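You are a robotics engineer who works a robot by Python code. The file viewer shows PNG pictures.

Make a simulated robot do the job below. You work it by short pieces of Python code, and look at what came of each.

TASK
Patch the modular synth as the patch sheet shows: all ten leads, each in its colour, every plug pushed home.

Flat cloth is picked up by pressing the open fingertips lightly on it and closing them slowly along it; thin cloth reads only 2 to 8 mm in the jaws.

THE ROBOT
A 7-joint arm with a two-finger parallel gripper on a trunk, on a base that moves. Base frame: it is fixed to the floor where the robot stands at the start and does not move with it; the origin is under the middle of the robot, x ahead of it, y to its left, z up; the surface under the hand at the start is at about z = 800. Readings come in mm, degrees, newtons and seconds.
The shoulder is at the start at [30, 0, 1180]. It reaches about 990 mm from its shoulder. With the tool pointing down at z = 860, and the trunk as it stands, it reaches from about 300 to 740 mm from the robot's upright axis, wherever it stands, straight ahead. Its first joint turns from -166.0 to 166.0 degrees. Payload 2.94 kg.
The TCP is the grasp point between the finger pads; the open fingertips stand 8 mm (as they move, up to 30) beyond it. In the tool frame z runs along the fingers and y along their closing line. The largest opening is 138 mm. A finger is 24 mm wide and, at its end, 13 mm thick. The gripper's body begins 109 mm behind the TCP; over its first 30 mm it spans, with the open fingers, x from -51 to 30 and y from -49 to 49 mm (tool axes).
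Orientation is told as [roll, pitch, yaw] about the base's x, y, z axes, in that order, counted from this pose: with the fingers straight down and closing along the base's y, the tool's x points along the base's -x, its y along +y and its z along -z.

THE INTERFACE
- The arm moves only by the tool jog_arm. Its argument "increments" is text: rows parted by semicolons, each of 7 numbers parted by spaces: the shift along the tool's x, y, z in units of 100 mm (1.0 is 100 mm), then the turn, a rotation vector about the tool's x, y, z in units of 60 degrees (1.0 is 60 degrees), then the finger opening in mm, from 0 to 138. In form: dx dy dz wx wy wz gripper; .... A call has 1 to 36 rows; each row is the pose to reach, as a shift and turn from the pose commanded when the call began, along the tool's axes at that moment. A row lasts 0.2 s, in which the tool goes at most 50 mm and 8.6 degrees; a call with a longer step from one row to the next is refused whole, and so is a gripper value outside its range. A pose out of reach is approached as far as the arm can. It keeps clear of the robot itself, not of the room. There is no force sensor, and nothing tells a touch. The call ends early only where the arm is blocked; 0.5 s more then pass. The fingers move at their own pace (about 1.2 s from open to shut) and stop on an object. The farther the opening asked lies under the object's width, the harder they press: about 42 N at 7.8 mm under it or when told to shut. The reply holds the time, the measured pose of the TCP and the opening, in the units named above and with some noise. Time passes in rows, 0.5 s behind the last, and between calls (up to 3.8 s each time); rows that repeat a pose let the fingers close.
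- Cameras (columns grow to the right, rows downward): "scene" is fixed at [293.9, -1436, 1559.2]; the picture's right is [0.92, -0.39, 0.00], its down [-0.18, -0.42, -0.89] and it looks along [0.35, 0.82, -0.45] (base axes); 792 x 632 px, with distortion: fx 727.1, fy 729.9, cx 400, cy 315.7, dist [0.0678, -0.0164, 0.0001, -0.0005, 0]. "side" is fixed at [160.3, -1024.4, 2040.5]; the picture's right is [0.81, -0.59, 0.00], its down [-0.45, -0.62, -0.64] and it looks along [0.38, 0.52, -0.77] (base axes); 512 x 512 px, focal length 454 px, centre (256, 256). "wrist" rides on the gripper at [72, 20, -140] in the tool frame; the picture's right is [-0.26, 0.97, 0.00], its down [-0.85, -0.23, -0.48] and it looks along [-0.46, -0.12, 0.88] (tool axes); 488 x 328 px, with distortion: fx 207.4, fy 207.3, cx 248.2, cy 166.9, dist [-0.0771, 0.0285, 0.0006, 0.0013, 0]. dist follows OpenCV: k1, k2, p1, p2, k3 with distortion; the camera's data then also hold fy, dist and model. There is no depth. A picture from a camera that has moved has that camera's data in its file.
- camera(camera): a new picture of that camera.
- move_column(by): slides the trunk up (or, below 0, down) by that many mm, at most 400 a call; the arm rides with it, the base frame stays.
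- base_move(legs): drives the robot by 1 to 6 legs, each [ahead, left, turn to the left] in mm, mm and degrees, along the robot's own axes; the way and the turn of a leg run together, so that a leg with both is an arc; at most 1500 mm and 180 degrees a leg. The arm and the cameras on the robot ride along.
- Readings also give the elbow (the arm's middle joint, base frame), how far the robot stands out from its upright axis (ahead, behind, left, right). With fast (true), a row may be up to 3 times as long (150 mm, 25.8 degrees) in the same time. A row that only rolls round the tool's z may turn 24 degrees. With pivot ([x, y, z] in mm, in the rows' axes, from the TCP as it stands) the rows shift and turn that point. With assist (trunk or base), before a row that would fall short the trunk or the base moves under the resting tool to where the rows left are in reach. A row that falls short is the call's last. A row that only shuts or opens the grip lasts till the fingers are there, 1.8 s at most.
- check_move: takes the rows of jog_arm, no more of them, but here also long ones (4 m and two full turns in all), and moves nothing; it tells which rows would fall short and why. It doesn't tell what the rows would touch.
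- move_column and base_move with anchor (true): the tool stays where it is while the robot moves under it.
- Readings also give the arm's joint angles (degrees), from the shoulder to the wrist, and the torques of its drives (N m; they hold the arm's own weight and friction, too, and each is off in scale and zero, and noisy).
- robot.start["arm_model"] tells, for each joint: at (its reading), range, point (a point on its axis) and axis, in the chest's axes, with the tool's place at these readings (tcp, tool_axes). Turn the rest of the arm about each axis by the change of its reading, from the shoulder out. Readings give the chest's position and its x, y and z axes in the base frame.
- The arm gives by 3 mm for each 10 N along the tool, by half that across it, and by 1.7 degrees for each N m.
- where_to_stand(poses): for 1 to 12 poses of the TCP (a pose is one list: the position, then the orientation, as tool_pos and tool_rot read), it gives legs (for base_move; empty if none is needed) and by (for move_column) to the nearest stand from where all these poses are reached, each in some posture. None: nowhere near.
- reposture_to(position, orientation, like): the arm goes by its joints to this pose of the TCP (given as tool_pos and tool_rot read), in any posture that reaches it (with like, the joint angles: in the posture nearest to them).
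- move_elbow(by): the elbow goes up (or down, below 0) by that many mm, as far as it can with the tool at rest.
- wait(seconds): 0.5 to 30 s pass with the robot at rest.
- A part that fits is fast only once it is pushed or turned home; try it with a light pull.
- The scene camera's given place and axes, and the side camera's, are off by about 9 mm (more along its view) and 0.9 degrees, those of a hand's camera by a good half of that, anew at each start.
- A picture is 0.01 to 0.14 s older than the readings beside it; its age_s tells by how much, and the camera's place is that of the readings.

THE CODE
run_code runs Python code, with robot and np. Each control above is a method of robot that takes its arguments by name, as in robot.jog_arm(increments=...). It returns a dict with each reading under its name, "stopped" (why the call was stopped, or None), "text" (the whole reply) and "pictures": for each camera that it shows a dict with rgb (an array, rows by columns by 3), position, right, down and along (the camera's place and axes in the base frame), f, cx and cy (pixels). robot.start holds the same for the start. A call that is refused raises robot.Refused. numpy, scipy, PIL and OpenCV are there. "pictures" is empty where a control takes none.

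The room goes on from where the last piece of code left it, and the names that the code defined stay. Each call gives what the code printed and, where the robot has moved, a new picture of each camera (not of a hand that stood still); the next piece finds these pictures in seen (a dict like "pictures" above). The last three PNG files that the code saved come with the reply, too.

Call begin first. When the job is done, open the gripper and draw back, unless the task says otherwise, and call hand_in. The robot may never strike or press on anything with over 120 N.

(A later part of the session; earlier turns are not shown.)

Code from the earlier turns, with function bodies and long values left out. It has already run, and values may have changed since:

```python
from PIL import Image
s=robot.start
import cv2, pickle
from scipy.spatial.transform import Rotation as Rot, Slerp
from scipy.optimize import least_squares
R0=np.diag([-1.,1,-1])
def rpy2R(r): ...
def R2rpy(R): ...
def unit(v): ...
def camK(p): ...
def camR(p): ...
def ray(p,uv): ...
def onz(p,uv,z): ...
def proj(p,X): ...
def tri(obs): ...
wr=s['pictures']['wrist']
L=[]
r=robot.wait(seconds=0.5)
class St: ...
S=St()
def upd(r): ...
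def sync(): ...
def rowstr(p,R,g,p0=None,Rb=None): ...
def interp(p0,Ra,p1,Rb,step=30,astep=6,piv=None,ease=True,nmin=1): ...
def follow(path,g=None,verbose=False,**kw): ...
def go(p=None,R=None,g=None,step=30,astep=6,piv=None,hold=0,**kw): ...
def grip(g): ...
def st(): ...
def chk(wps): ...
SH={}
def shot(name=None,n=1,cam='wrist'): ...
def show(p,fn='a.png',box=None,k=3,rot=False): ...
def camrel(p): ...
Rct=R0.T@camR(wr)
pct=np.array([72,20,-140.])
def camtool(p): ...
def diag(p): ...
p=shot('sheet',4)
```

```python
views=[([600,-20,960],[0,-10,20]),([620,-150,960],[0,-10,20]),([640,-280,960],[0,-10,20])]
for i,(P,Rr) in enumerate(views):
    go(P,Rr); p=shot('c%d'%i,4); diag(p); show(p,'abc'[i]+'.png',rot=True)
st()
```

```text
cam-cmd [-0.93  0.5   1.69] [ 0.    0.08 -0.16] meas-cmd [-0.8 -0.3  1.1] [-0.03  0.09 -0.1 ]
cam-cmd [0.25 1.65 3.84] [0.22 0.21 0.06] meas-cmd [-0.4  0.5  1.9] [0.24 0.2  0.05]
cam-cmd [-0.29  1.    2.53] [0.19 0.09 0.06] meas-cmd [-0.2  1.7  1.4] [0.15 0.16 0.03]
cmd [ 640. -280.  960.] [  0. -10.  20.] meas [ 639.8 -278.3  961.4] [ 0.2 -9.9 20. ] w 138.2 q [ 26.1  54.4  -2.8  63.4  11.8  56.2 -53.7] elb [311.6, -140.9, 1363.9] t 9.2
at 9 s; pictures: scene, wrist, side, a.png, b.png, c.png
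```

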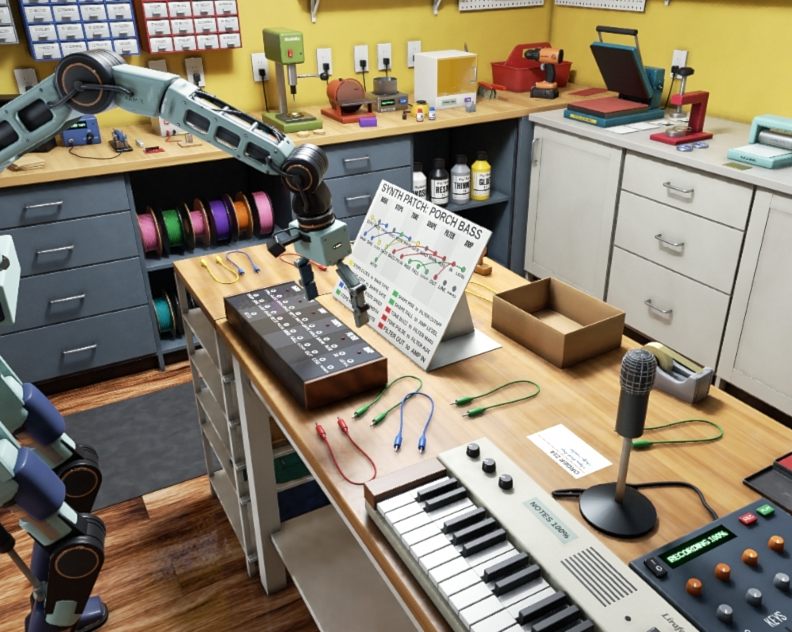

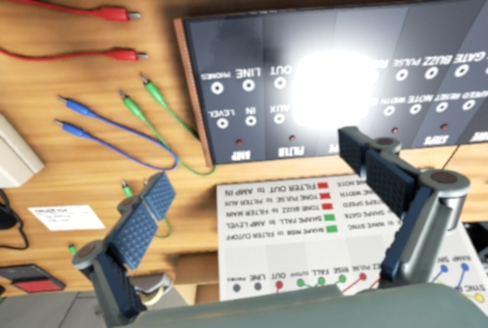

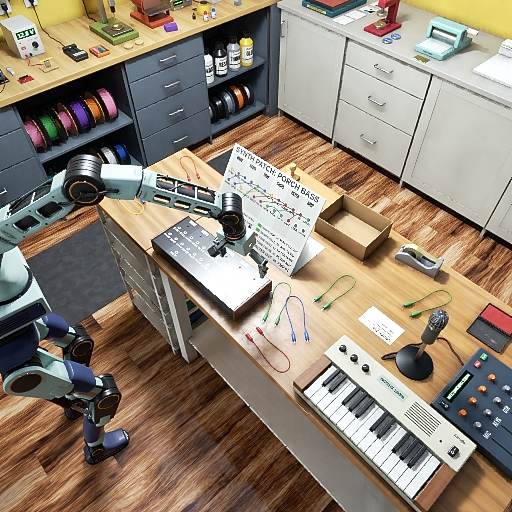

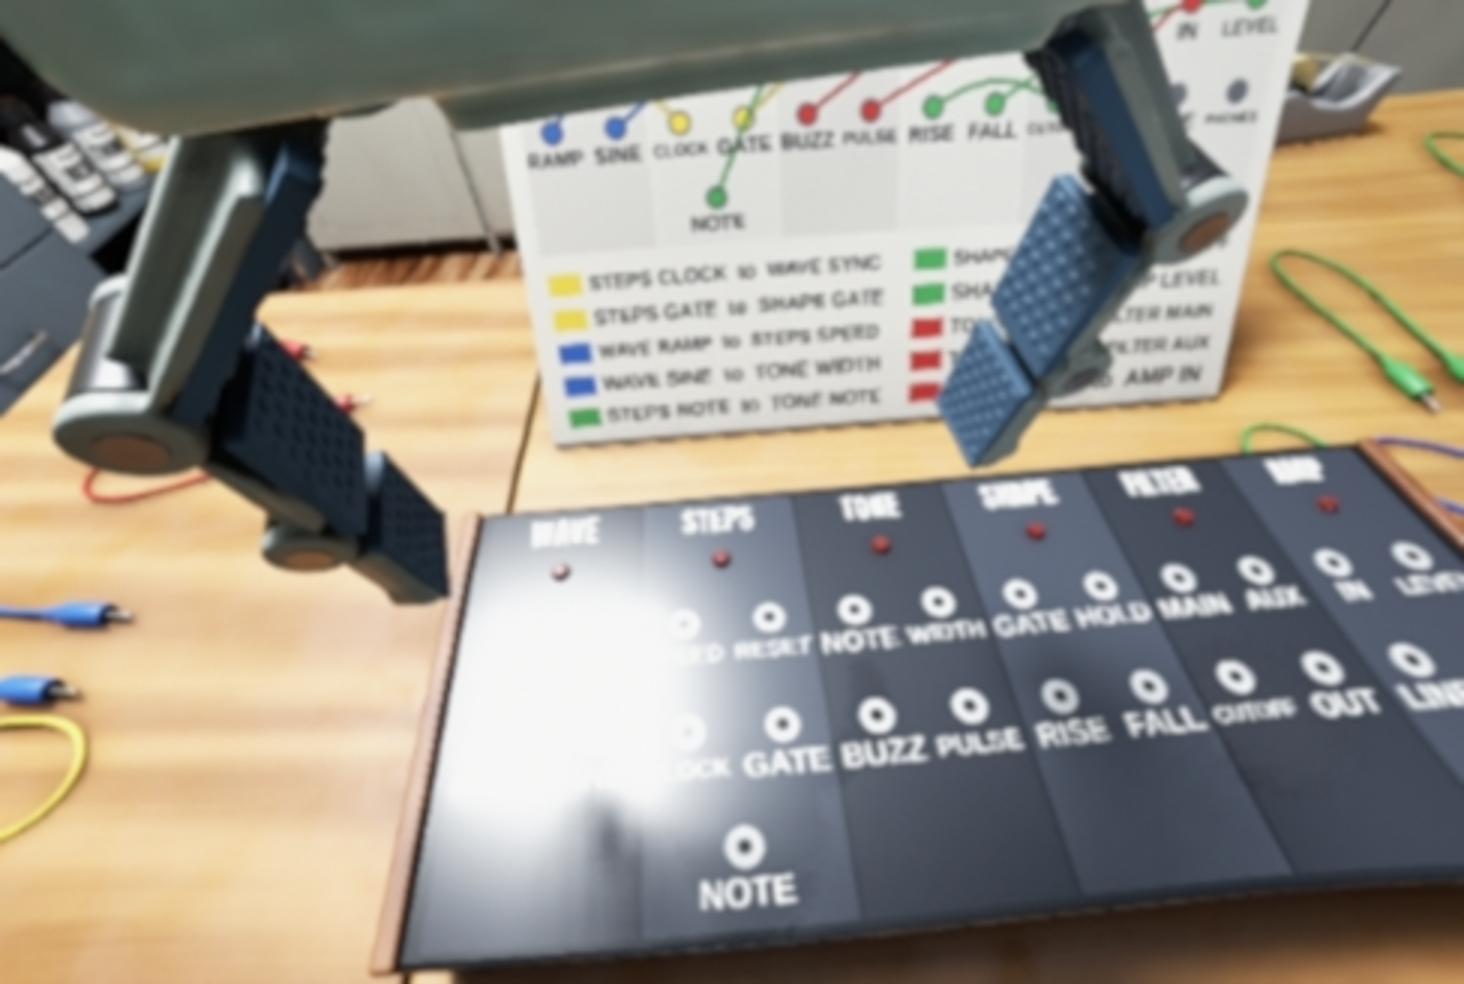

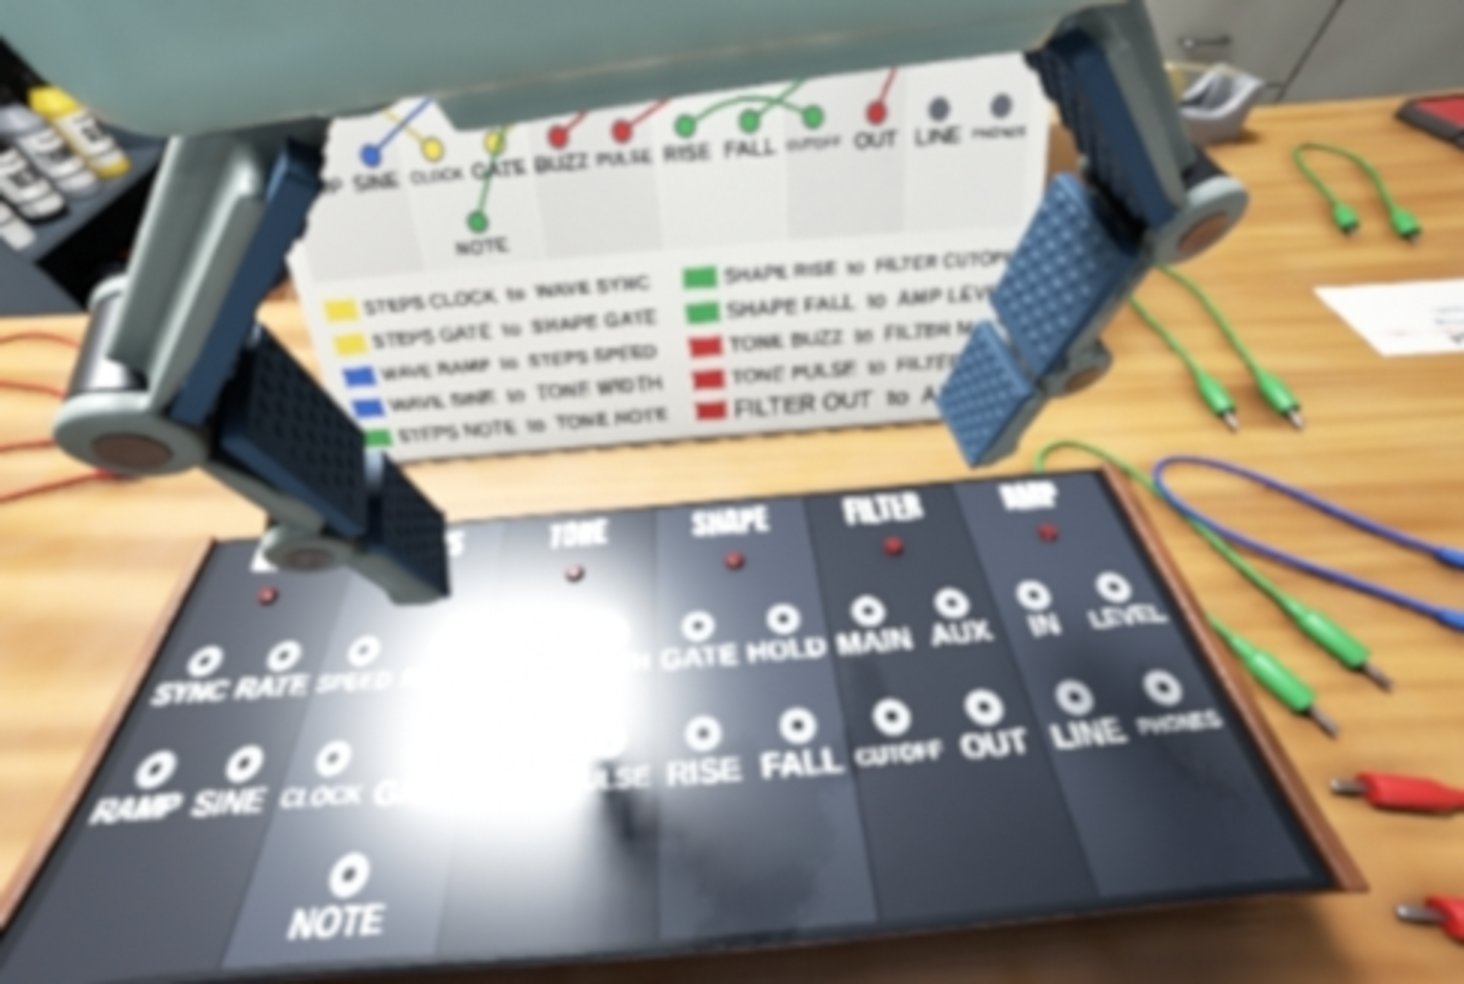

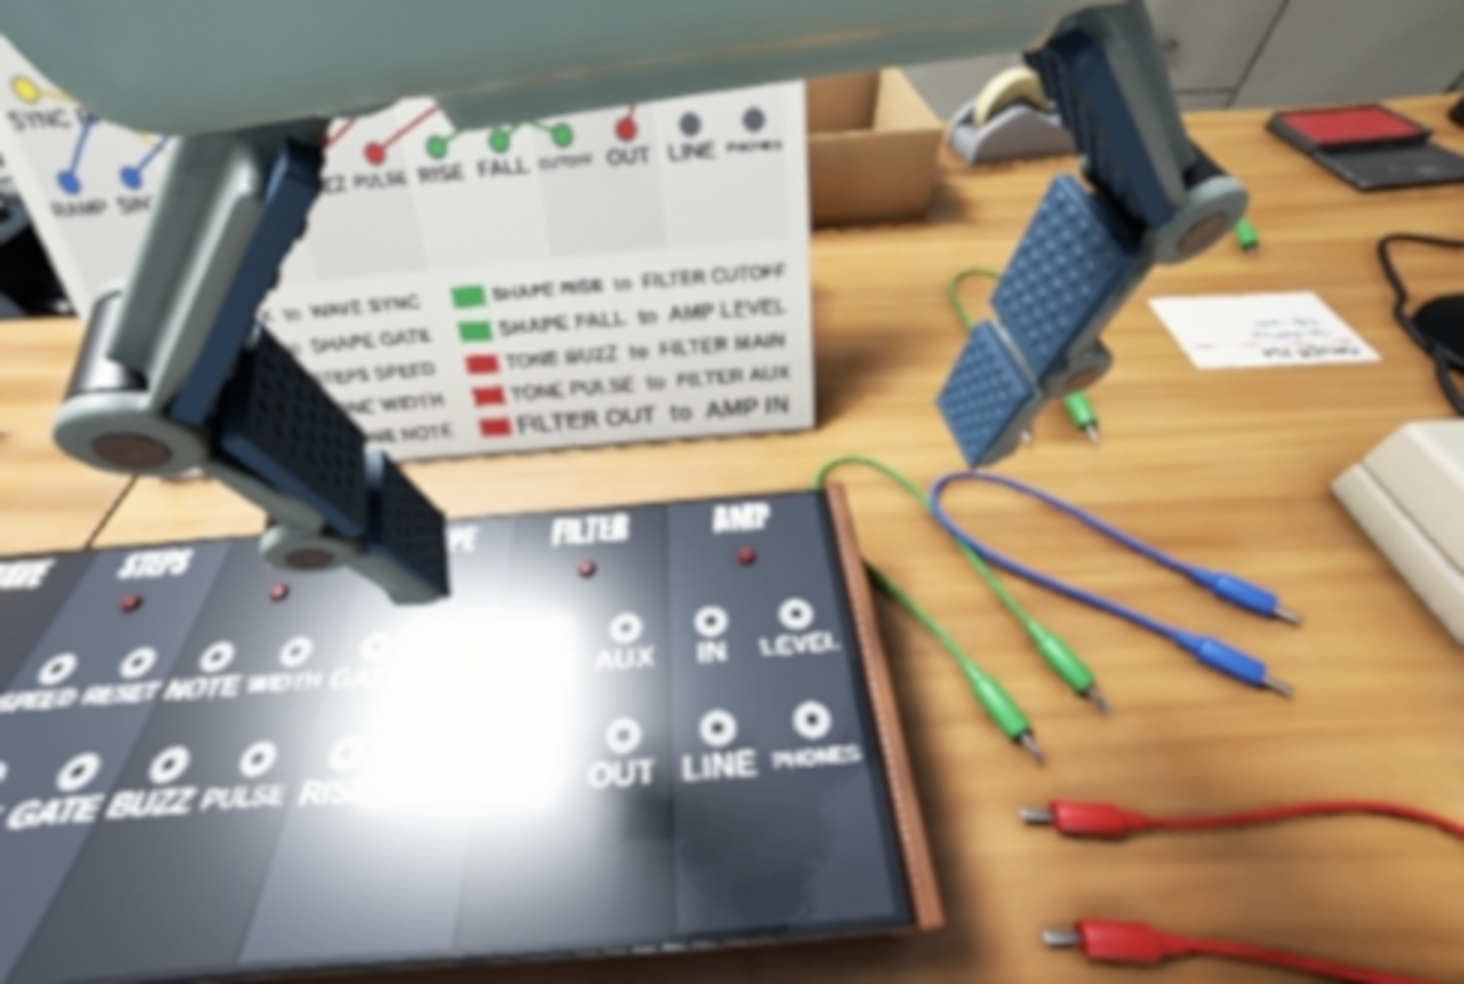

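```python
def unrot(x,y,k=3): return (487-((x+.5)/k-.5), 327-((y+.5)/k-.5))
obs={ 'c0':{(0,4):(855,610),(0,6):(1019,594),(1,4):(876,715),(1,6):(1059,696),(2,2.5):(745,846),(0,11):(1411,556),(1,9):(1322,667)},
 'c1':{(0,0):(204,661),(1,0):(155,769),(0,6):(697,626),(1,6):(703,733),(2,2.5):(348,875),(0,11):(1112,587),(1,9):(984,707),(1,11):(1162,688)},
 'c2':{(0,4):(217,657),(1,4):(168,764),(0,11):(795,613),(1,9):(623,735),(1,11):(811,719)}}
for j in [(0,4),(0,6),(1,4),(1,6),(2,2.5),(0,11),(1,9),(1,11)]:
    print(j,*tri([(SH[n],unrot(*o[j])) for n,o in obs.items() if j in o]))
JID=[(0,c) for c in range(12)]+[(1,c) for c in range(12)]+[(2,2.5)]
def grid(par,ids=JID):
    x,y,z,yaw,dc,dr=par[:6]; a=np.radians(yaw)
    ex=np.array([np.cos(a),np.sin(a),0]); ey=np.array([-np.sin(a),np.cos(a),0])
    return np.array([np.array([x,y,z])-ey*dc*(c-5.5)-ex*dr*r for r,c in ids])
def res(par):
    return np.concatenate([(proj(SH[n],grid(par,list(o)))-np.array([unrot(*v) for v in o.values()])).ravel() for n,o in obs.items()])
f=least_squares(res,[620,-150,865,7,35,42]); print(f.x,np.std(f.fun)); GP=f.x
for i in range(3):
    upd(robot.wait(seconds=0.5)); diag(shot())
```

```text
(0, 4) [617.73 -67.89 859.21] [[0.1, 0.5], [0.0, -0.4]]
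(0, 6) [ 627.26 -134.01  860.69] [[0.1, 0.4], [-0.0, -0.4]]
(1, 4) [576.28 -73.65 859.33] [[0.1, 0.6], [0.1, -0.6]]
(1, 6) [ 586.1  -140.61  860.36] [[0.1, 0.4], [-0.0, -0.5]]
(2, 2.5) [530.11 -29.24 862.35] [[0.0, 0.2], [0.0, -0.2]]
(0, 11) [ 654.44 -303.09  859.66] [[0.7, 0.8], [-0.5, -0.2], [0.1, -0.7]]
(1, 9) [ 602.49 -242.49  859.46] [[0.6, 0.6], [-0.4, -0.0], [0.2, -0.6]]
(1, 11) [ 613.47 -309.77  859.01] [[0.1, 0.4], [-0.0, -0.4]]
[ 624.88 -117.77  859.82    8.76   34.15   40.59] 0.7375321382889864
cam-cmd [-0.32  1.11  2.57] [0.12 0.06 0.04] meas-cmd [-0.2  1.7  1.5] [0.15 0.16 0.03]
cam-cmd [-0.31  1.12  2.67] [0.13 0.05 0.04] meas-cmd [-0.2  1.8  1.5] [0.15 0.16 0.03]
cam-cmd [-0.32  1.12  2.57] [0.13 0.06 0.04] meas-cmd [-0.2  1.8  1.5] [0.15 0.16 0.03]
at 11 s; pictures: scene, wrist, side
```

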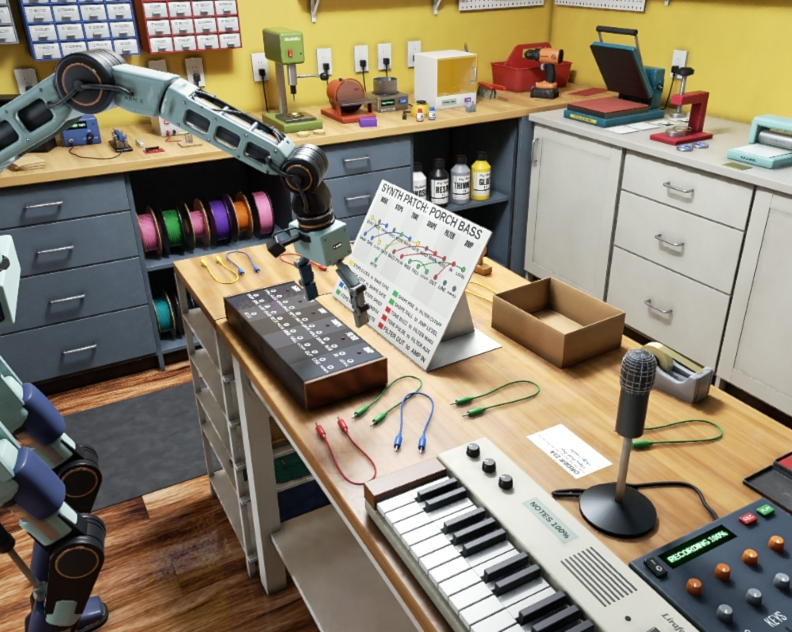

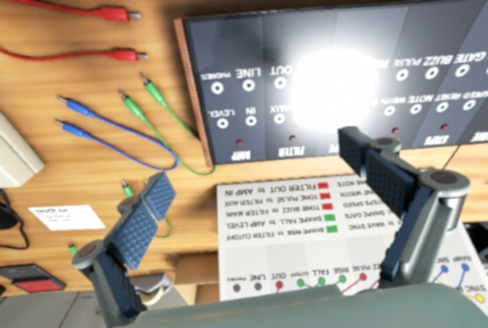

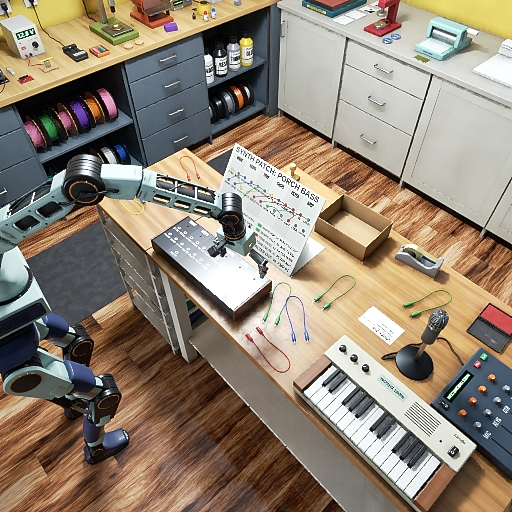

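```python
def lookpose(target,dist,rpy):
    R=rpy2R(rpy); c=np.array(target,float)-R@Rct[:,2]*dist
    return c-R@pct,R
V=[([600,-220,860],250,[0,-25,10]),([590,-120,860],260,[0,-10,60]),([590,-80,860],260,[0,0,100]),([590,-100,860],300,[0,15,60]),([600,-120,860],260,[0,10,10]),([600,-120,860],260,[20,-10,10]),([600,-120,860],260,[-20,-10,10]),([590,-150,860],260,[0,-10,-40]),([600,-170,860],260,[0,0,-80]),([590,-40,860],250,[0,-25,-10]),([600,-120,860],380,[0,-5,10])]
for i,(t,d,rp) in enumerate(V):
    P,R=lookpose(t,d,rp)
    if P[2]<935+30*abs(np.sin(np.radians(rp[0])))*2: P[2]=935+60*abs(np.sin(np.radians(rp[0])))
    c=chk([(P,R)])
    print(i,P,c)
    if 'every row' in c:
        go(P,R,hold=1); p=shot('k%d'%i,3); diag(p)
st()
```

```text
0 [ 526.72 -221.65  935.  ] every row is in reach
cam-cmd [-0.58  1.62  2.06] [ 0.08 -0.14  0.11] meas-cmd [0.08 0.75 1.7 ] [-0.02  0.1   0.1 ]
1 [ 548.34 -167.46  939.22] every row is in reach
cam-cmd [ 1.24 -0.19  1.57] [0.26 0.16 0.01] meas-cmd [-0.34  0.56  1.18] [0.32 0.16 0.05]
2 [ 586.04 -128.67  948.77] every row is in reach
cam-cmd [0.12 1.68 2.07] [ 0.09 -0.17  0.11] meas-cmd [1.26 0.97 1.93] [ 0.05 -0.3  -0.  ]
3 [ 559.36 -118.41  996.72] every row is in reach
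cam-cmd [0.75 0.19 2.43] [ 0.09 -0.14 -0.18] meas-cmd [-1.46  0.81  1.38] [-0.  0.  0.]
4 [ 567.22 -113.24  955.62] every row is in reach
cam-cmd [-0.09  0.71  1.56] [-0.14 -0.03 -0.07] meas-cmd [-0.92  1.14  2.88] [-0.1  -0.02 -0.08]
5 [ 542.46 -149.19  955.52] every row is in reach
cam-cmd [-0.36  0.94  1.24] [-0.13  0.09  0.2 ] meas-cmd [-0.66  1.89  1.88] [-0.23  0.16  0.17]
6 [533.36 -89.14 955.52] every row is in reach
cam-cmd [0.23 0.67 1.62] [-0.03 -0.13 -0.24] meas-cmd [-1.36  0.84  1.78] [-0.02  0.1  -0.2 ]
7 [ 550.49 -100.73  939.22] every row is in reach
cam-cmd [-0.32  1.32  1.19] [0.   0.01 0.01] meas-cmd [0.71 1.03 2.28] [-0.  -0.   0.1]
8 [ 603.96 -121.33  948.77] every row is in reach
cam-cmd [-0.27  1.86  1.6 ] [ 0.08 -0.19 -0.06] meas-cmd [-1.46  1.33  1.53] [ 0.12 -0.08 -0.1 ]
9 [520.58 -16.48 935.  ] every row is in reach
cam-cmd [-0.8   2.1   1.82] [-0.23 -0.15 -0.05] meas-cmd [-1.28  2.08  0.9 ] [-0.2  -0.07 -0.08]
10 [ 478.25 -113.77 1044.7 ] every row is in reach
cam-cmd [-1.16  1.24  1.72] [ 0.17 -0.15  0.19] meas-cmd [0.25 1.47 2.4 ] [0.1  0.02 0.11]
cmd [ 478.25 -113.77 1044.7 ] [ 0. -5. 10.] meas [ 478.5 -112.3 1047.1] [ 0.1 -5.  10.1] w 138.2 q [ 13.8  18.4  -2.  110.6   4.1  46.5 -28.5] elb [169.8, -36.3, 1513.0] t 33.9
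at 34 s; pictures: scene, wrist, side
```

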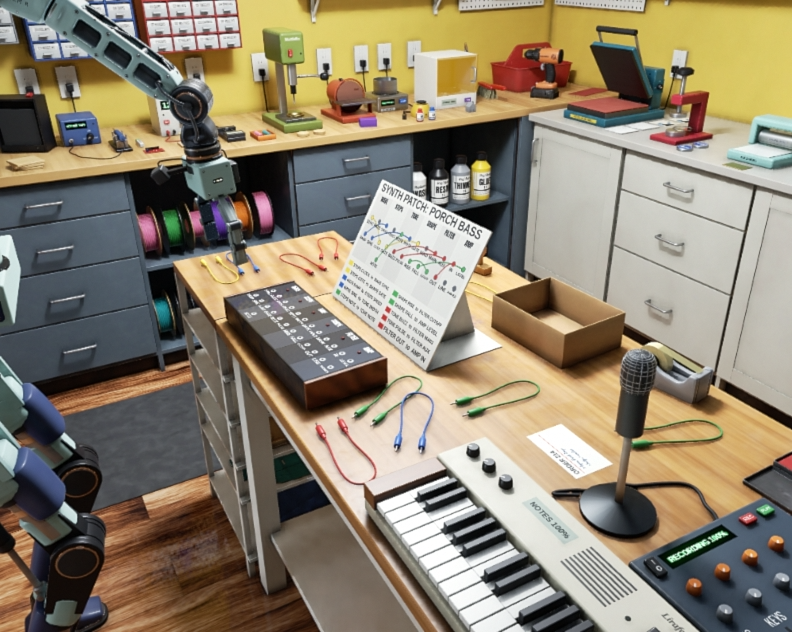

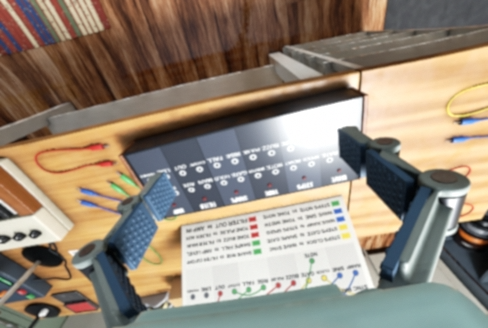

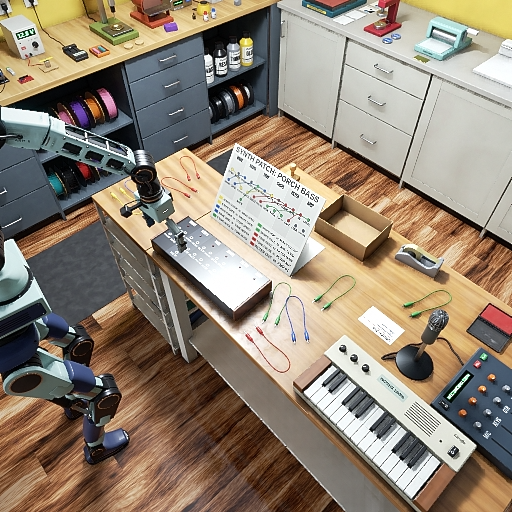

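```python
from scipy.ndimage import map_coordinates, gaussian_filter
def gray(p): return p['rgb'].astype(np.float32).mean(2)
def rectify(p,c,half=14,res=0.5,img=None):
    g=np.arange(-half,half+1e-6,res); X,Y=np.meshgrid(g,g,indexing='ij')
    P=np.c_[c[0]+X.ravel(),c[1]+Y.ravel(),np.full(X.size,c[2])]
    uv=proj(p,P); img=gray(p) if img is None else img
    v=map_coordinates(img,[uv[:,1],uv[:,0]],order=3,mode='constant',cval=0,prefilter=True)
    return v.reshape(X.shape).astype(np.float32),uv
def ringT(res=0.5,rad=7.5,blur=1.0):
    g=np.arange(-12,12+1e-6,res); X,Y=np.meshgrid(g,g,indexing='ij'); r=np.hypot(X,Y)
    T=gaussian_filter(((r<6.3)&(r>2.4)).astype(np.float32),blur/res)
    n=int(rad/res); m=len(g)//2
    return T[m-n:m+n+1,m-n:m+n+1].copy(), (r<=rad)[m-n:m+n+1,m-n:m+n+1].astype(np.float32)
def findring(p,c,search=6,img=None):
    uv=proj(p,c)
    cc=(np.array(c)-p['position'])@camR(p)
    if cc[2]<30 or abs(cc[0]/cc[2])>1.4 or abs(cc[1]/cc[2])>1 or not(8<uv[0]<480 and 8<uv[1]<320): return None
    res=0.4; T,M=ringT(res,7.6,blur=1.0*cc[2]/207)
    half=res*(T.shape[0]//2+int(search/res))
    I,_=rectify(p,c,half,res,img)
    C=cv2.matchTemplate(I,T,cv2.TM_CCOEFF_NORMED,mask=M); C=np.nan_to_num(C,nan=-1,posinf=-1,neginf=-1)
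    i,j=np.unravel_index(np.argmax(C),C.shape)
    if i in(0,C.shape[0]-1) or j in (0,C.shape[1]-1): return None
    di=0.5*(C[i-1,j]-C[i+1,j])/(C[i-1,j]-2*C[i,j]+C[i+1,j]); dj=0.5*(C[i,j-1]-C[i,j+1])/(C[i,j-1]-2*C[i,j]+C[i,j+1])
    m=C.shape[0]//2
    X=np.array(c)+np.array([(i+di-m)*res,(j+dj-m)*res,0])
    sub=I[i:i+T.shape[0],j:j+T.shape[1]][M>0]
    return proj(p,X),C[i,j],X,sub.std()
GP[4]=34; GP[5]=42
JP=grid(GP)
DET={}
for n in ['c0','c1','c2']+['k%d'%i for i in range(11)]:
    p=SH[n]; d={}
    for k,c in enumerate(JP):
        o=findring(p,c,7)
        if o and o[1]>0.75 and o[3]>15: d[k]=o
    DET[n]=d; print(n,len(d),np.round(np.mean([o[1] for o in d.values()]),2),np.mean([o[2]-JP[k] for k,o in d.items()],0),np.std([o[2]-JP[k] for k,o in d.items()],0))
I=[rectify(SH['c1'],JP[k],14,0.1)[0] for k in (6,7,18,19)]
Image.fromarray(np.clip(np.hstack(I),0,255).astype(np.uint8)).save('a.png')
```

```text
c0 18 0.97 [ 0.23 -0.24  0.  ] [0.92 0.36 0.  ]
c1 18 0.96 [1.07 0.55 0.  ] [0.87 0.68 0.  ]
c2 13 0.95 [ 1.43 -0.6   0.  ] [0.28 0.17 0.  ]
k0 22 0.91 [0.67 0.11 0.  ] [0.86 0.21 0.  ]
k1 21 0.95 [ 1.47 -1.9   0.  ] [0.89 0.47 0.  ]
k2 18 0.96 [-1.39 -0.35  0.  ] [0.88 0.18 0.  ]
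k3 16 0.97 [ 1.71 -0.99  0.  ] [1.03 0.39 0.  ]
k4 11 0.98 [ 1.7  -0.31  0.  ] [0.23 0.37 0.  ]
k5 16 0.95 [ 0.6  -2.22  0.  ] [0.4  0.45 0.  ]
k6 19 0.94 [0.58 0.88 0.  ] [1.02 0.51 0.  ]
k7 20 0.95 [ 1.28 -1.1   0.  ] [0.92 0.49 0.  ]
k8 20 0.97 [ 1.74 -2.68  0.  ] [0.86 0.32 0.  ]
k9 17 0.93 [ 1.28 -1.22  0.  ] [0.97 0.22 0.  ]
k10 12 0.96 [-1.11 -0.49  0.  ] [0.21 0.23 0.  ]
at 34 s; pictures: a.png
```

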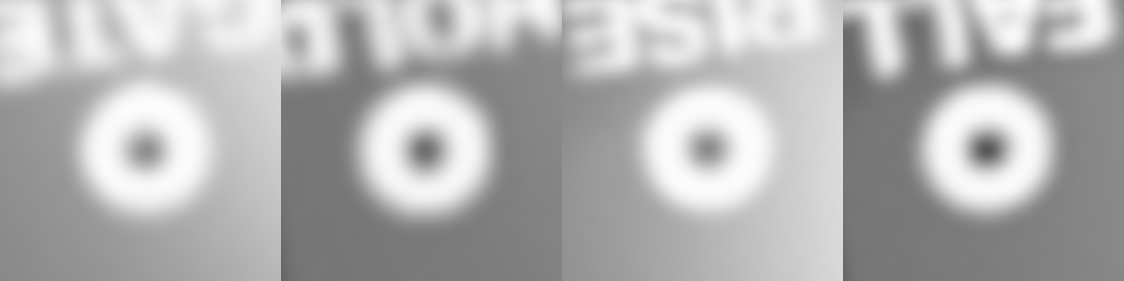

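```python
OFF=np.array([-0.3,1.1,1.7])
names=list(DET)
def mkcam(p,tp,tR,he):
    q=dict(p); Rc=tR@Rot.from_rotvec(np.radians(he[3:6])).as_matrix()@Rct
    q['position']=tp+tR@(pct+he[:3]); q['right'],q['down'],q['along']=Rc.T
    return q
def toolpose(p,mode):
    if mode=='cmd': return p['cp']+OFF,p['cR']
    if mode=='meas': return p['tp'],p['tR']
    if mode=='cam': return camtool(p)
    a,b=camtool(p)
    return (a+p['tp']+p['cp']+OFF)/3, Rot.from_matrix([b,p['tR'],p['cR']]).mean().as_matrix()
def BA(mode,sp=0.5,sr=0.1):
    def un(x): return x[:6],x[6:81].reshape(25,3),x[81:].reshape(-1,6)
    def res(x):
        he,J,dv=un(x); out=[]
        for n,d in zip(names,dv):
            tp,tR=toolpose(SH[n],mode)
            q=mkcam(SH[n],tp+d[:3],Rot.from_rotvec(np.radians(d[3:])).as_matrix()@tR,he)
            ks=list(DET[n]); out.append(((proj(q,J[ks])-np.array([DET[n][k][0] for k in ks]))/0.1).ravel())
        out.append((dv/np.array([sp]*3+[sr]*3)).ravel())
        return np.concatenate(out)
    f=least_squares(res,np.r_[np.zeros(6),JP.ravel(),np.zeros(6*len(names))],loss='soft_l1',max_nfev=30)
    he,J,dv=un(f.x); cov=np.linalg.inv(f.jac.T@f.jac)
    print(mode,'he',he,'+-',np.sqrt(np.diag(cov))[:6],'px',0.1*np.std(f.fun[:-dv.size]),'dv',dv.std(0),'cost',f.cost)
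    return he,J,dv
out={m:BA(m) for m in ['cmd','meas','cam','avg']}
he,J,dv=out['avg']; print(J); print(dv)
```

```text
cmd he [ 2.79 -1.82  2.23 -0.1  -0.22 -0.16] +- [0.45 0.44 1.02 0.07 0.08 0.12] px 0.04865285067503578 dv [0.41 0.51 0.39 0.12 0.06 0.11] cost 73.4061870510231
meas he [ 2.07 -1.74  1.81 -0.07 -0.21 -0.22] +- [0.42 0.47 0.97 0.06 0.06 0.11] px 0.04822539495721039 dv [0.63 0.36 0.57 0.06 0.04 0.06] cost 67.40265296272074
cam he [ 2.12 -1.48  1.45 -0.02 -0.19 -0.25] +- [0.42 0.45 1.23 0.06 0.06 0.11] px 0.04794509728926199 dv [0.69 0.52 0.46 0.05 0.04 0.05] cost 67.62175741870976
avg he [ 1.94 -1.08  0.19 -0.07 -0.22 -0.19] +- [0.49 0.45 1.16 0.06 0.06 0.11] px 0.04779652668009901 dv [0.43 0.56 0.34 0.05 0.03 0.05] cost 63.26409977425995
[[ 595.58   66.06  859.45]
 [ 600.91   32.4   859.49]
 [ 606.24   -1.2   859.43]
 [ 611.66  -34.78  859.39]
 [ 616.95  -68.48  859.44]
 [ 622.27 -102.06  859.39]
 [ 627.53 -135.54  859.47]
 [ 632.84 -169.23  859.5 ]
 [ 638.15 -202.78  859.5 ]
 [ 643.43 -236.35  859.57]
 [ 648.84 -269.97  859.46]
 [ 654.18 -303.54  859.45]
 [ 554.15   59.42  859.54]
 [ 559.44   25.8   859.55]
 [ 564.84   -7.85  859.53]
 [ 570.11  -41.39  859.5 ]
 [ 575.45  -75.03  859.48]
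 [ 580.81 -108.61  859.39]
 [ 586.03 -142.06  859.57]
 [ 591.35 -175.73  859.61]
 [ 596.68 -209.31  859.57]
 [ 602.   -242.9   859.59]
 [ 607.38 -276.49  859.45]
 [ 612.71 -310.05  859.42]
 [ 529.94  -30.53  859.53]]
[[ 0.08 -0.21 -0.2   0.    0.01  0.02]
 [ 0.65 -0.15  0.07  0.09  0.01  0.02]
 [-0.2   0.47  0.05  0.02  0.01 -0.04]
 [ 0.53  0.02  0.26  0.01 -0.03  0.04]
 [-0.39  0.63  0.14  0.04 -0.01  0.04]
 [ 0.62  0.52 -0.49  0.01 -0.04  0.01]
 [-0.29  0.09  0.91  0.01 -0.   -0.03]
 [-0.67 -0.52 -0.12 -0.01  0.04 -0.04]
 [-0.26  0.76  0.03  0.06  0.    0.09]
 [ 0.41 -1.04  0.53 -0.07 -0.06 -0.12]
 [-0.58  0.41 -0.42 -0.03  0.04 -0.05]
 [-0.22  1.3   0.12  0.13  0.01 -0.02]
 [ 0.    0.47  0.   -0.07  0.02  0.08]
 [ 0.3   0.07  0.19  0.01 -0.08  0.01]]
at 34 s; pictures: none, as the robot has not moved
```

```python
def grid2(par):
    x,y,z,yaw=par[:4]; a=np.radians(yaw)
    ex=np.array([np.cos(a),np.sin(a),0]); ey=np.array([-np.sin(a),np.cos(a),0])
    return np.array([np.array([x,y,z])-ey*34*(c-5.5)-ex*[0,42,par[4]][r] for r,c in JID])
def res(x):
    he,gp,dv=x[:6],x[6:11],x[11:].reshape(-1,6); J=grid2(gp); out=[]
    for n,d in zip(names,dv):
        tp,tR=toolpose(SH[n],'avg')
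        q=mkcam(SH[n],tp+d[:3],Rot.from_rotvec(np.radians(d[3:])).as_matrix()@tR,he)
        ks=list(DET[n]); out.append(((proj(q,J[ks])-np.array([DET[n][k][0] for k in ks]))/0.06).ravel())
    out.append((dv/np.array([.5]*3+[.05]*3)).ravel())
    return np.concatenate(out)
f=least_squares(res,np.r_[he,625,-118.8,859.5,9,80,np.zeros(6*len(names))],loss='soft_l1')
HE=f.x[:6]; GP2=f.x[6:11]; JP=grid2(GP2); print(HE,GP2,np.sqrt(np.diag(np.linalg.inv(f.jac.T@f.jac)))[:11], f.cost)
S.p=S.p+OFF
for n in SH: SH[n]['cp']=SH[n]['cp']+OFF
OFF=np.zeros(3)
_shot=shot
def shot(name=None,n=1,cam='wrist'):
    p=_shot(None,n,cam)
    if cam=='wrist':
        tp,tR=toolpose(p,'avg')
        if np.linalg.norm(p['tp']-p['cp'])>3:
            a,b=camtool(p); tp=(a+p['tp'])/2; tR=Rot.from_matrix([b,p['tR']]).mean().as_matrix()
        raw=dict(p); p=mkcam(p,tp,tR,HE); p['ep']=tp; p['eR']=tR; p['rawpos']=raw['position']
    if name: SH[name]=p
    return p
TC=mkcam(wr,np.zeros(3),np.eye(3),HE)   # camera in tool frame
go([400,-450,1150],[0,0,-90]); st()
ims=[];ims2=[]
for g in [138,60,30,12,0]:
    grip(g); upd(robot.wait(seconds=0.5)); p=shot('g%d'%g,3); q=shot('gs%d'%g,3,'scene'); print(g,S.w,S.mp)
    c=proj(q,S.mp); ims2.append(q['rgb'][int(c[1])-150:int(c[1])+50,max(0,int(c[0])-70):max(0,int(c[0])-70)+140])
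    ims.append(p['rgb'][100:300,170:330])
show(np.hstack(ims[1:]),'a.png',k=2.5); show(np.hstack(ims2),'b.png',k=2.5); print(c)
```

```text
[ 2.44 -1.64  2.39 -0.05 -0.24 -0.22] [ 624.97 -119.52  857.31    9.04   79.94] [0.27 0.33 0.74 0.02 0.03 0.08 0.26 0.26 0.74 0.08 0.03] 163.58276513080023
cmd [ 400. -450. 1150.] [  0.   0. -90.] meas [ 400.4 -450.3 1149.1] [  0.   0. -90.] w 138.2 q [ 34.8  37.  -27.7  66.7  16.5  80.   29.5] elb [218.8, -150.7, 1450.0] t 37.8
138 138.2 [ 400.6 -450.4 1148.7]
60 60.4 [ 400.6 -450.4 1148.7]
30 29.5 [ 400.6 -450.4 1148.7]
12 11.9 [ 400.6 -450.4 1148.7]
0 0.2 [ 400.6 -450.4 1148.7]
[196.55 270.94]
at 44 s; pictures: scene, wrist, side, a.png, b.png
```

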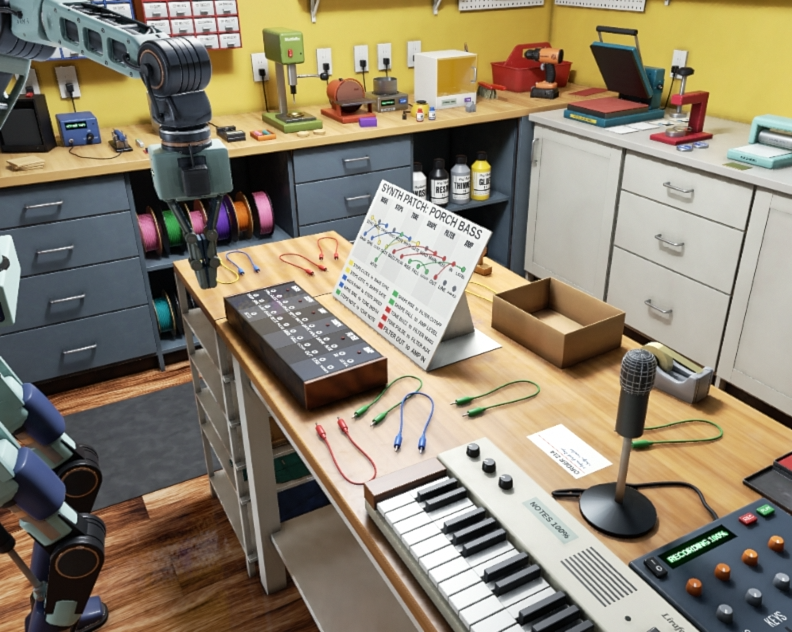

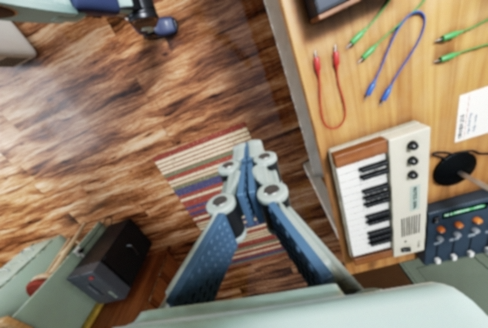

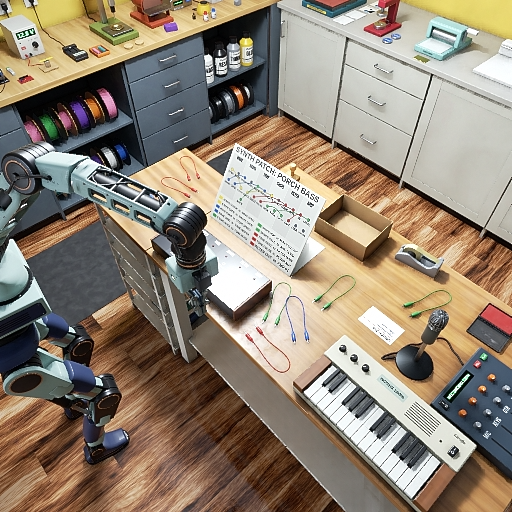

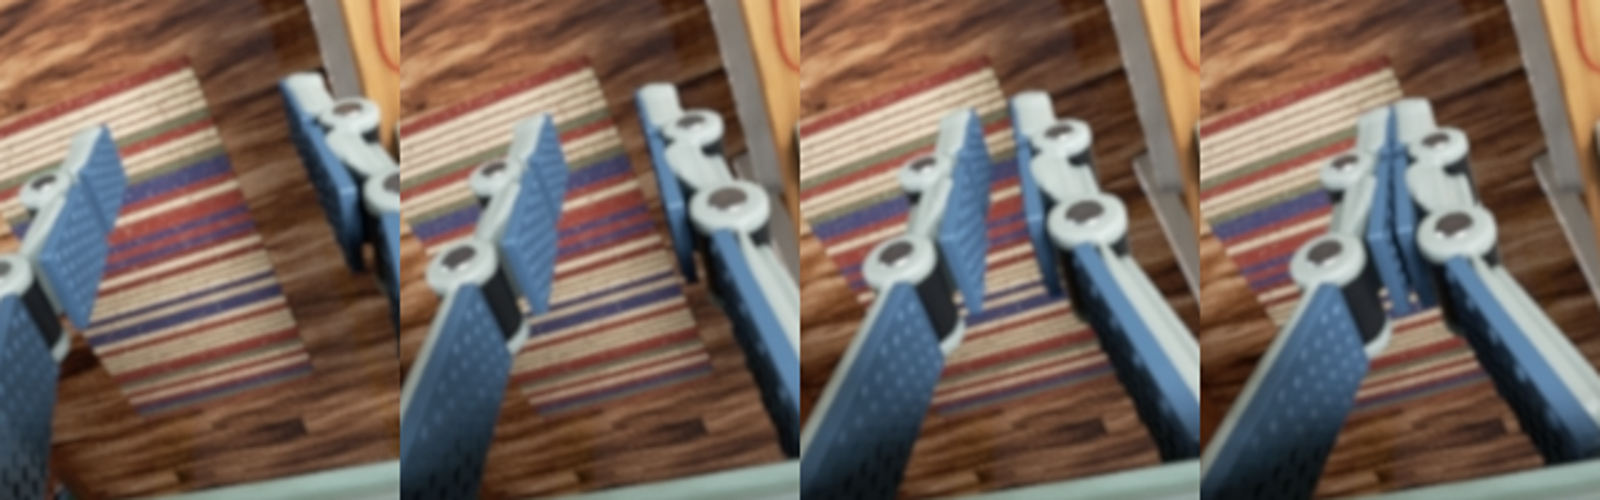

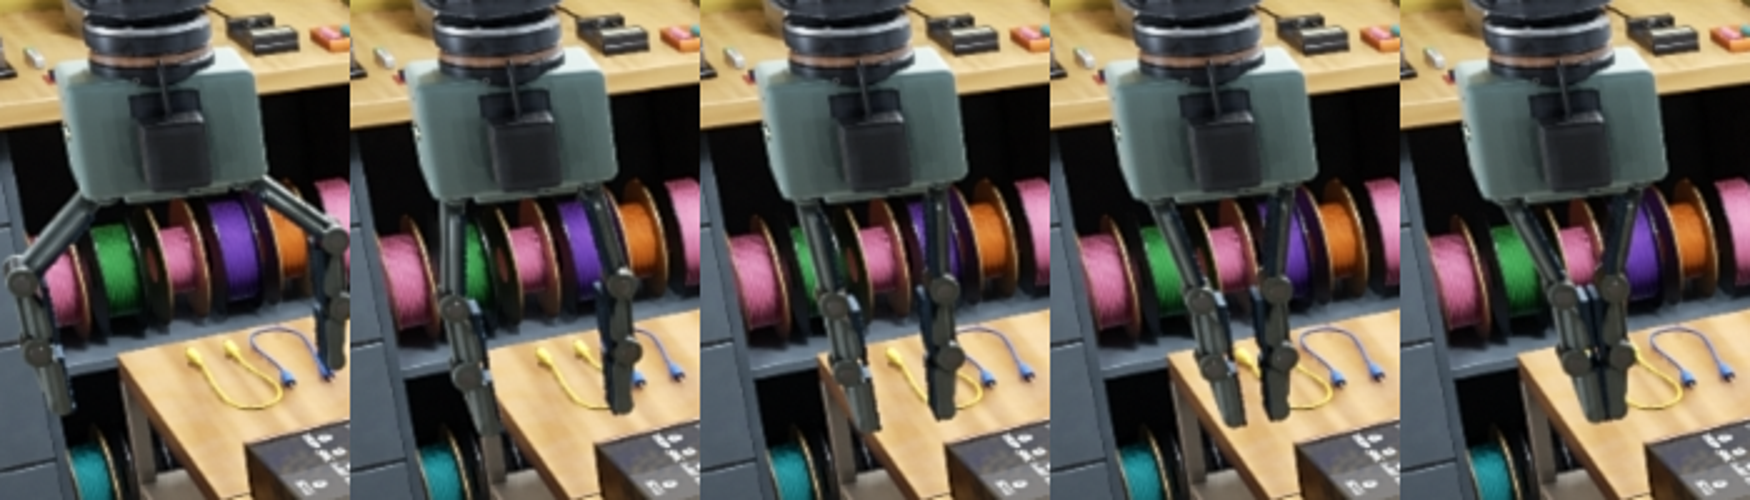

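```python
def onplane(p,uv,n,d):
    r=ray(p,uv)[0]; o=np.array(p['position']); n=np.array(n,float)
    return o+r*(d-o@n)/(r@n)
for g,i,pts in [(60,0,[(104,123),(279,81)]),(30,1,[(549,114),(636,90)]),(12,2,[(975,109),(1010,99)]),(0,3,[(1393,104)])]:
    for x,y in pts:
        uv=(170+(x-400*i+.5)/2.5-.5,100+(y+.5)/2.5-.5)
        print(g,onplane(TC,uv,[1,0,0],12),onplane(TC,uv,[1,0,0],10))
for uv in [unrot(976,467),unrot(450,593),unrot(937,402)]: print(138,onplane(TC,uv,[1,0,0],12),onplane(TC,uv,[0,1,0],-69),onplane(TC,uv,[0,1,0],69))
go([450,0,1100],[0,0,0],g=138)
go([560,330,960],[0,0,10]); p=shot('L0',3); show(p,'a.png',rot=True)
go([720,300,930],[0,-5,10]); p=shot('L1',3); show(p,'b.png',rot=True); st()
```

```text
60 [ 12.   -31.64  30.04] [ 10.   -33.24  35.41]
60 [12.   30.69 27.99] [10.   31.08 33.29]
30 [ 12.   -14.79  27.66] [ 10.   -15.85  32.95]
30 [12.   16.04 29.59] [10.   15.96 34.94]
12 [12.   -5.43 26.19] [10.   -6.19 31.44]
12 [12.    6.85 27.28] [10.    6.48 32.56]
0 [12.    0.9  26.61] [10.    0.34 31.88]
138 [ 12.   -71.01   7.52] [ 13.41 -69.     4.25] [ 109.81   69.   -219.83]
138 [12.   68.94  5.44] [ 182.3   -69.   -384.72] [11.92 69.    5.62]
138 [ 12.   -46.23 -31.24] [-10.01 -69.     6.26] [ 123.39   69.   -220.99]
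!! STOP None 24.50265291759246 0.7370496170852713
clock: 52.1
tool_pos: [696.3, 305.0, 933.7]
tool_rot: [0.1, -4.3, 10.2]
width: 137.9
joint angles: [-24.7, 83.4, 3.1, 9.8, -4.2, 82.6, 15.1]
joint torques: [-0.23, -24.7, -0.09, -8.85, 0.09, -0.21, 0.18]
elbow: [358.3, 151.3, 1190.8]
out of reach, approached as far as the arm can: row 6 (row 6: the arm is stretched; short by 25.0 mm and 1.0 degrees)
joints allow a turn about the tool's z of: [150.0, -190.0]
trunk travel left (down, up): [-403.0, 50.0]
robot x, y, heading: [-0.7, -3.2, -0.1]
stands out: [740.0, 283.0, 396.0, 283.0]
chest position: [-1.2, 0.9, 1183.3]
chest axes: [[1.0, 0.0, 0.0001], [0.0, 1.0, 0.0], [-0.0001, 0.0, 1.0]]
Traceback (most recent call last):
  File "code12", line 12, in <module>
    go([720,300,930],[0,-5,10]); p=shot('L1',3); show(p,'b.png',rot=True); st()
    ~~^^^^^^^^^^^^^^^^^^^^^^^^^
  File "code4", line 44, in go
    return follow(path,g,**kw)
  File "code4", line 36, in follow
    print('!! STOP',r['stopped'],e,ea); print(r['text']); sync(); raise RuntimeError('move fell short')
                                                                  ^^^^^^^^^^^^^^^^^^^^^^^^^^^^^^^^^^^^^
RuntimeError: move fell short
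at 52 s; pictures: scene, wrist, side, a.png
```

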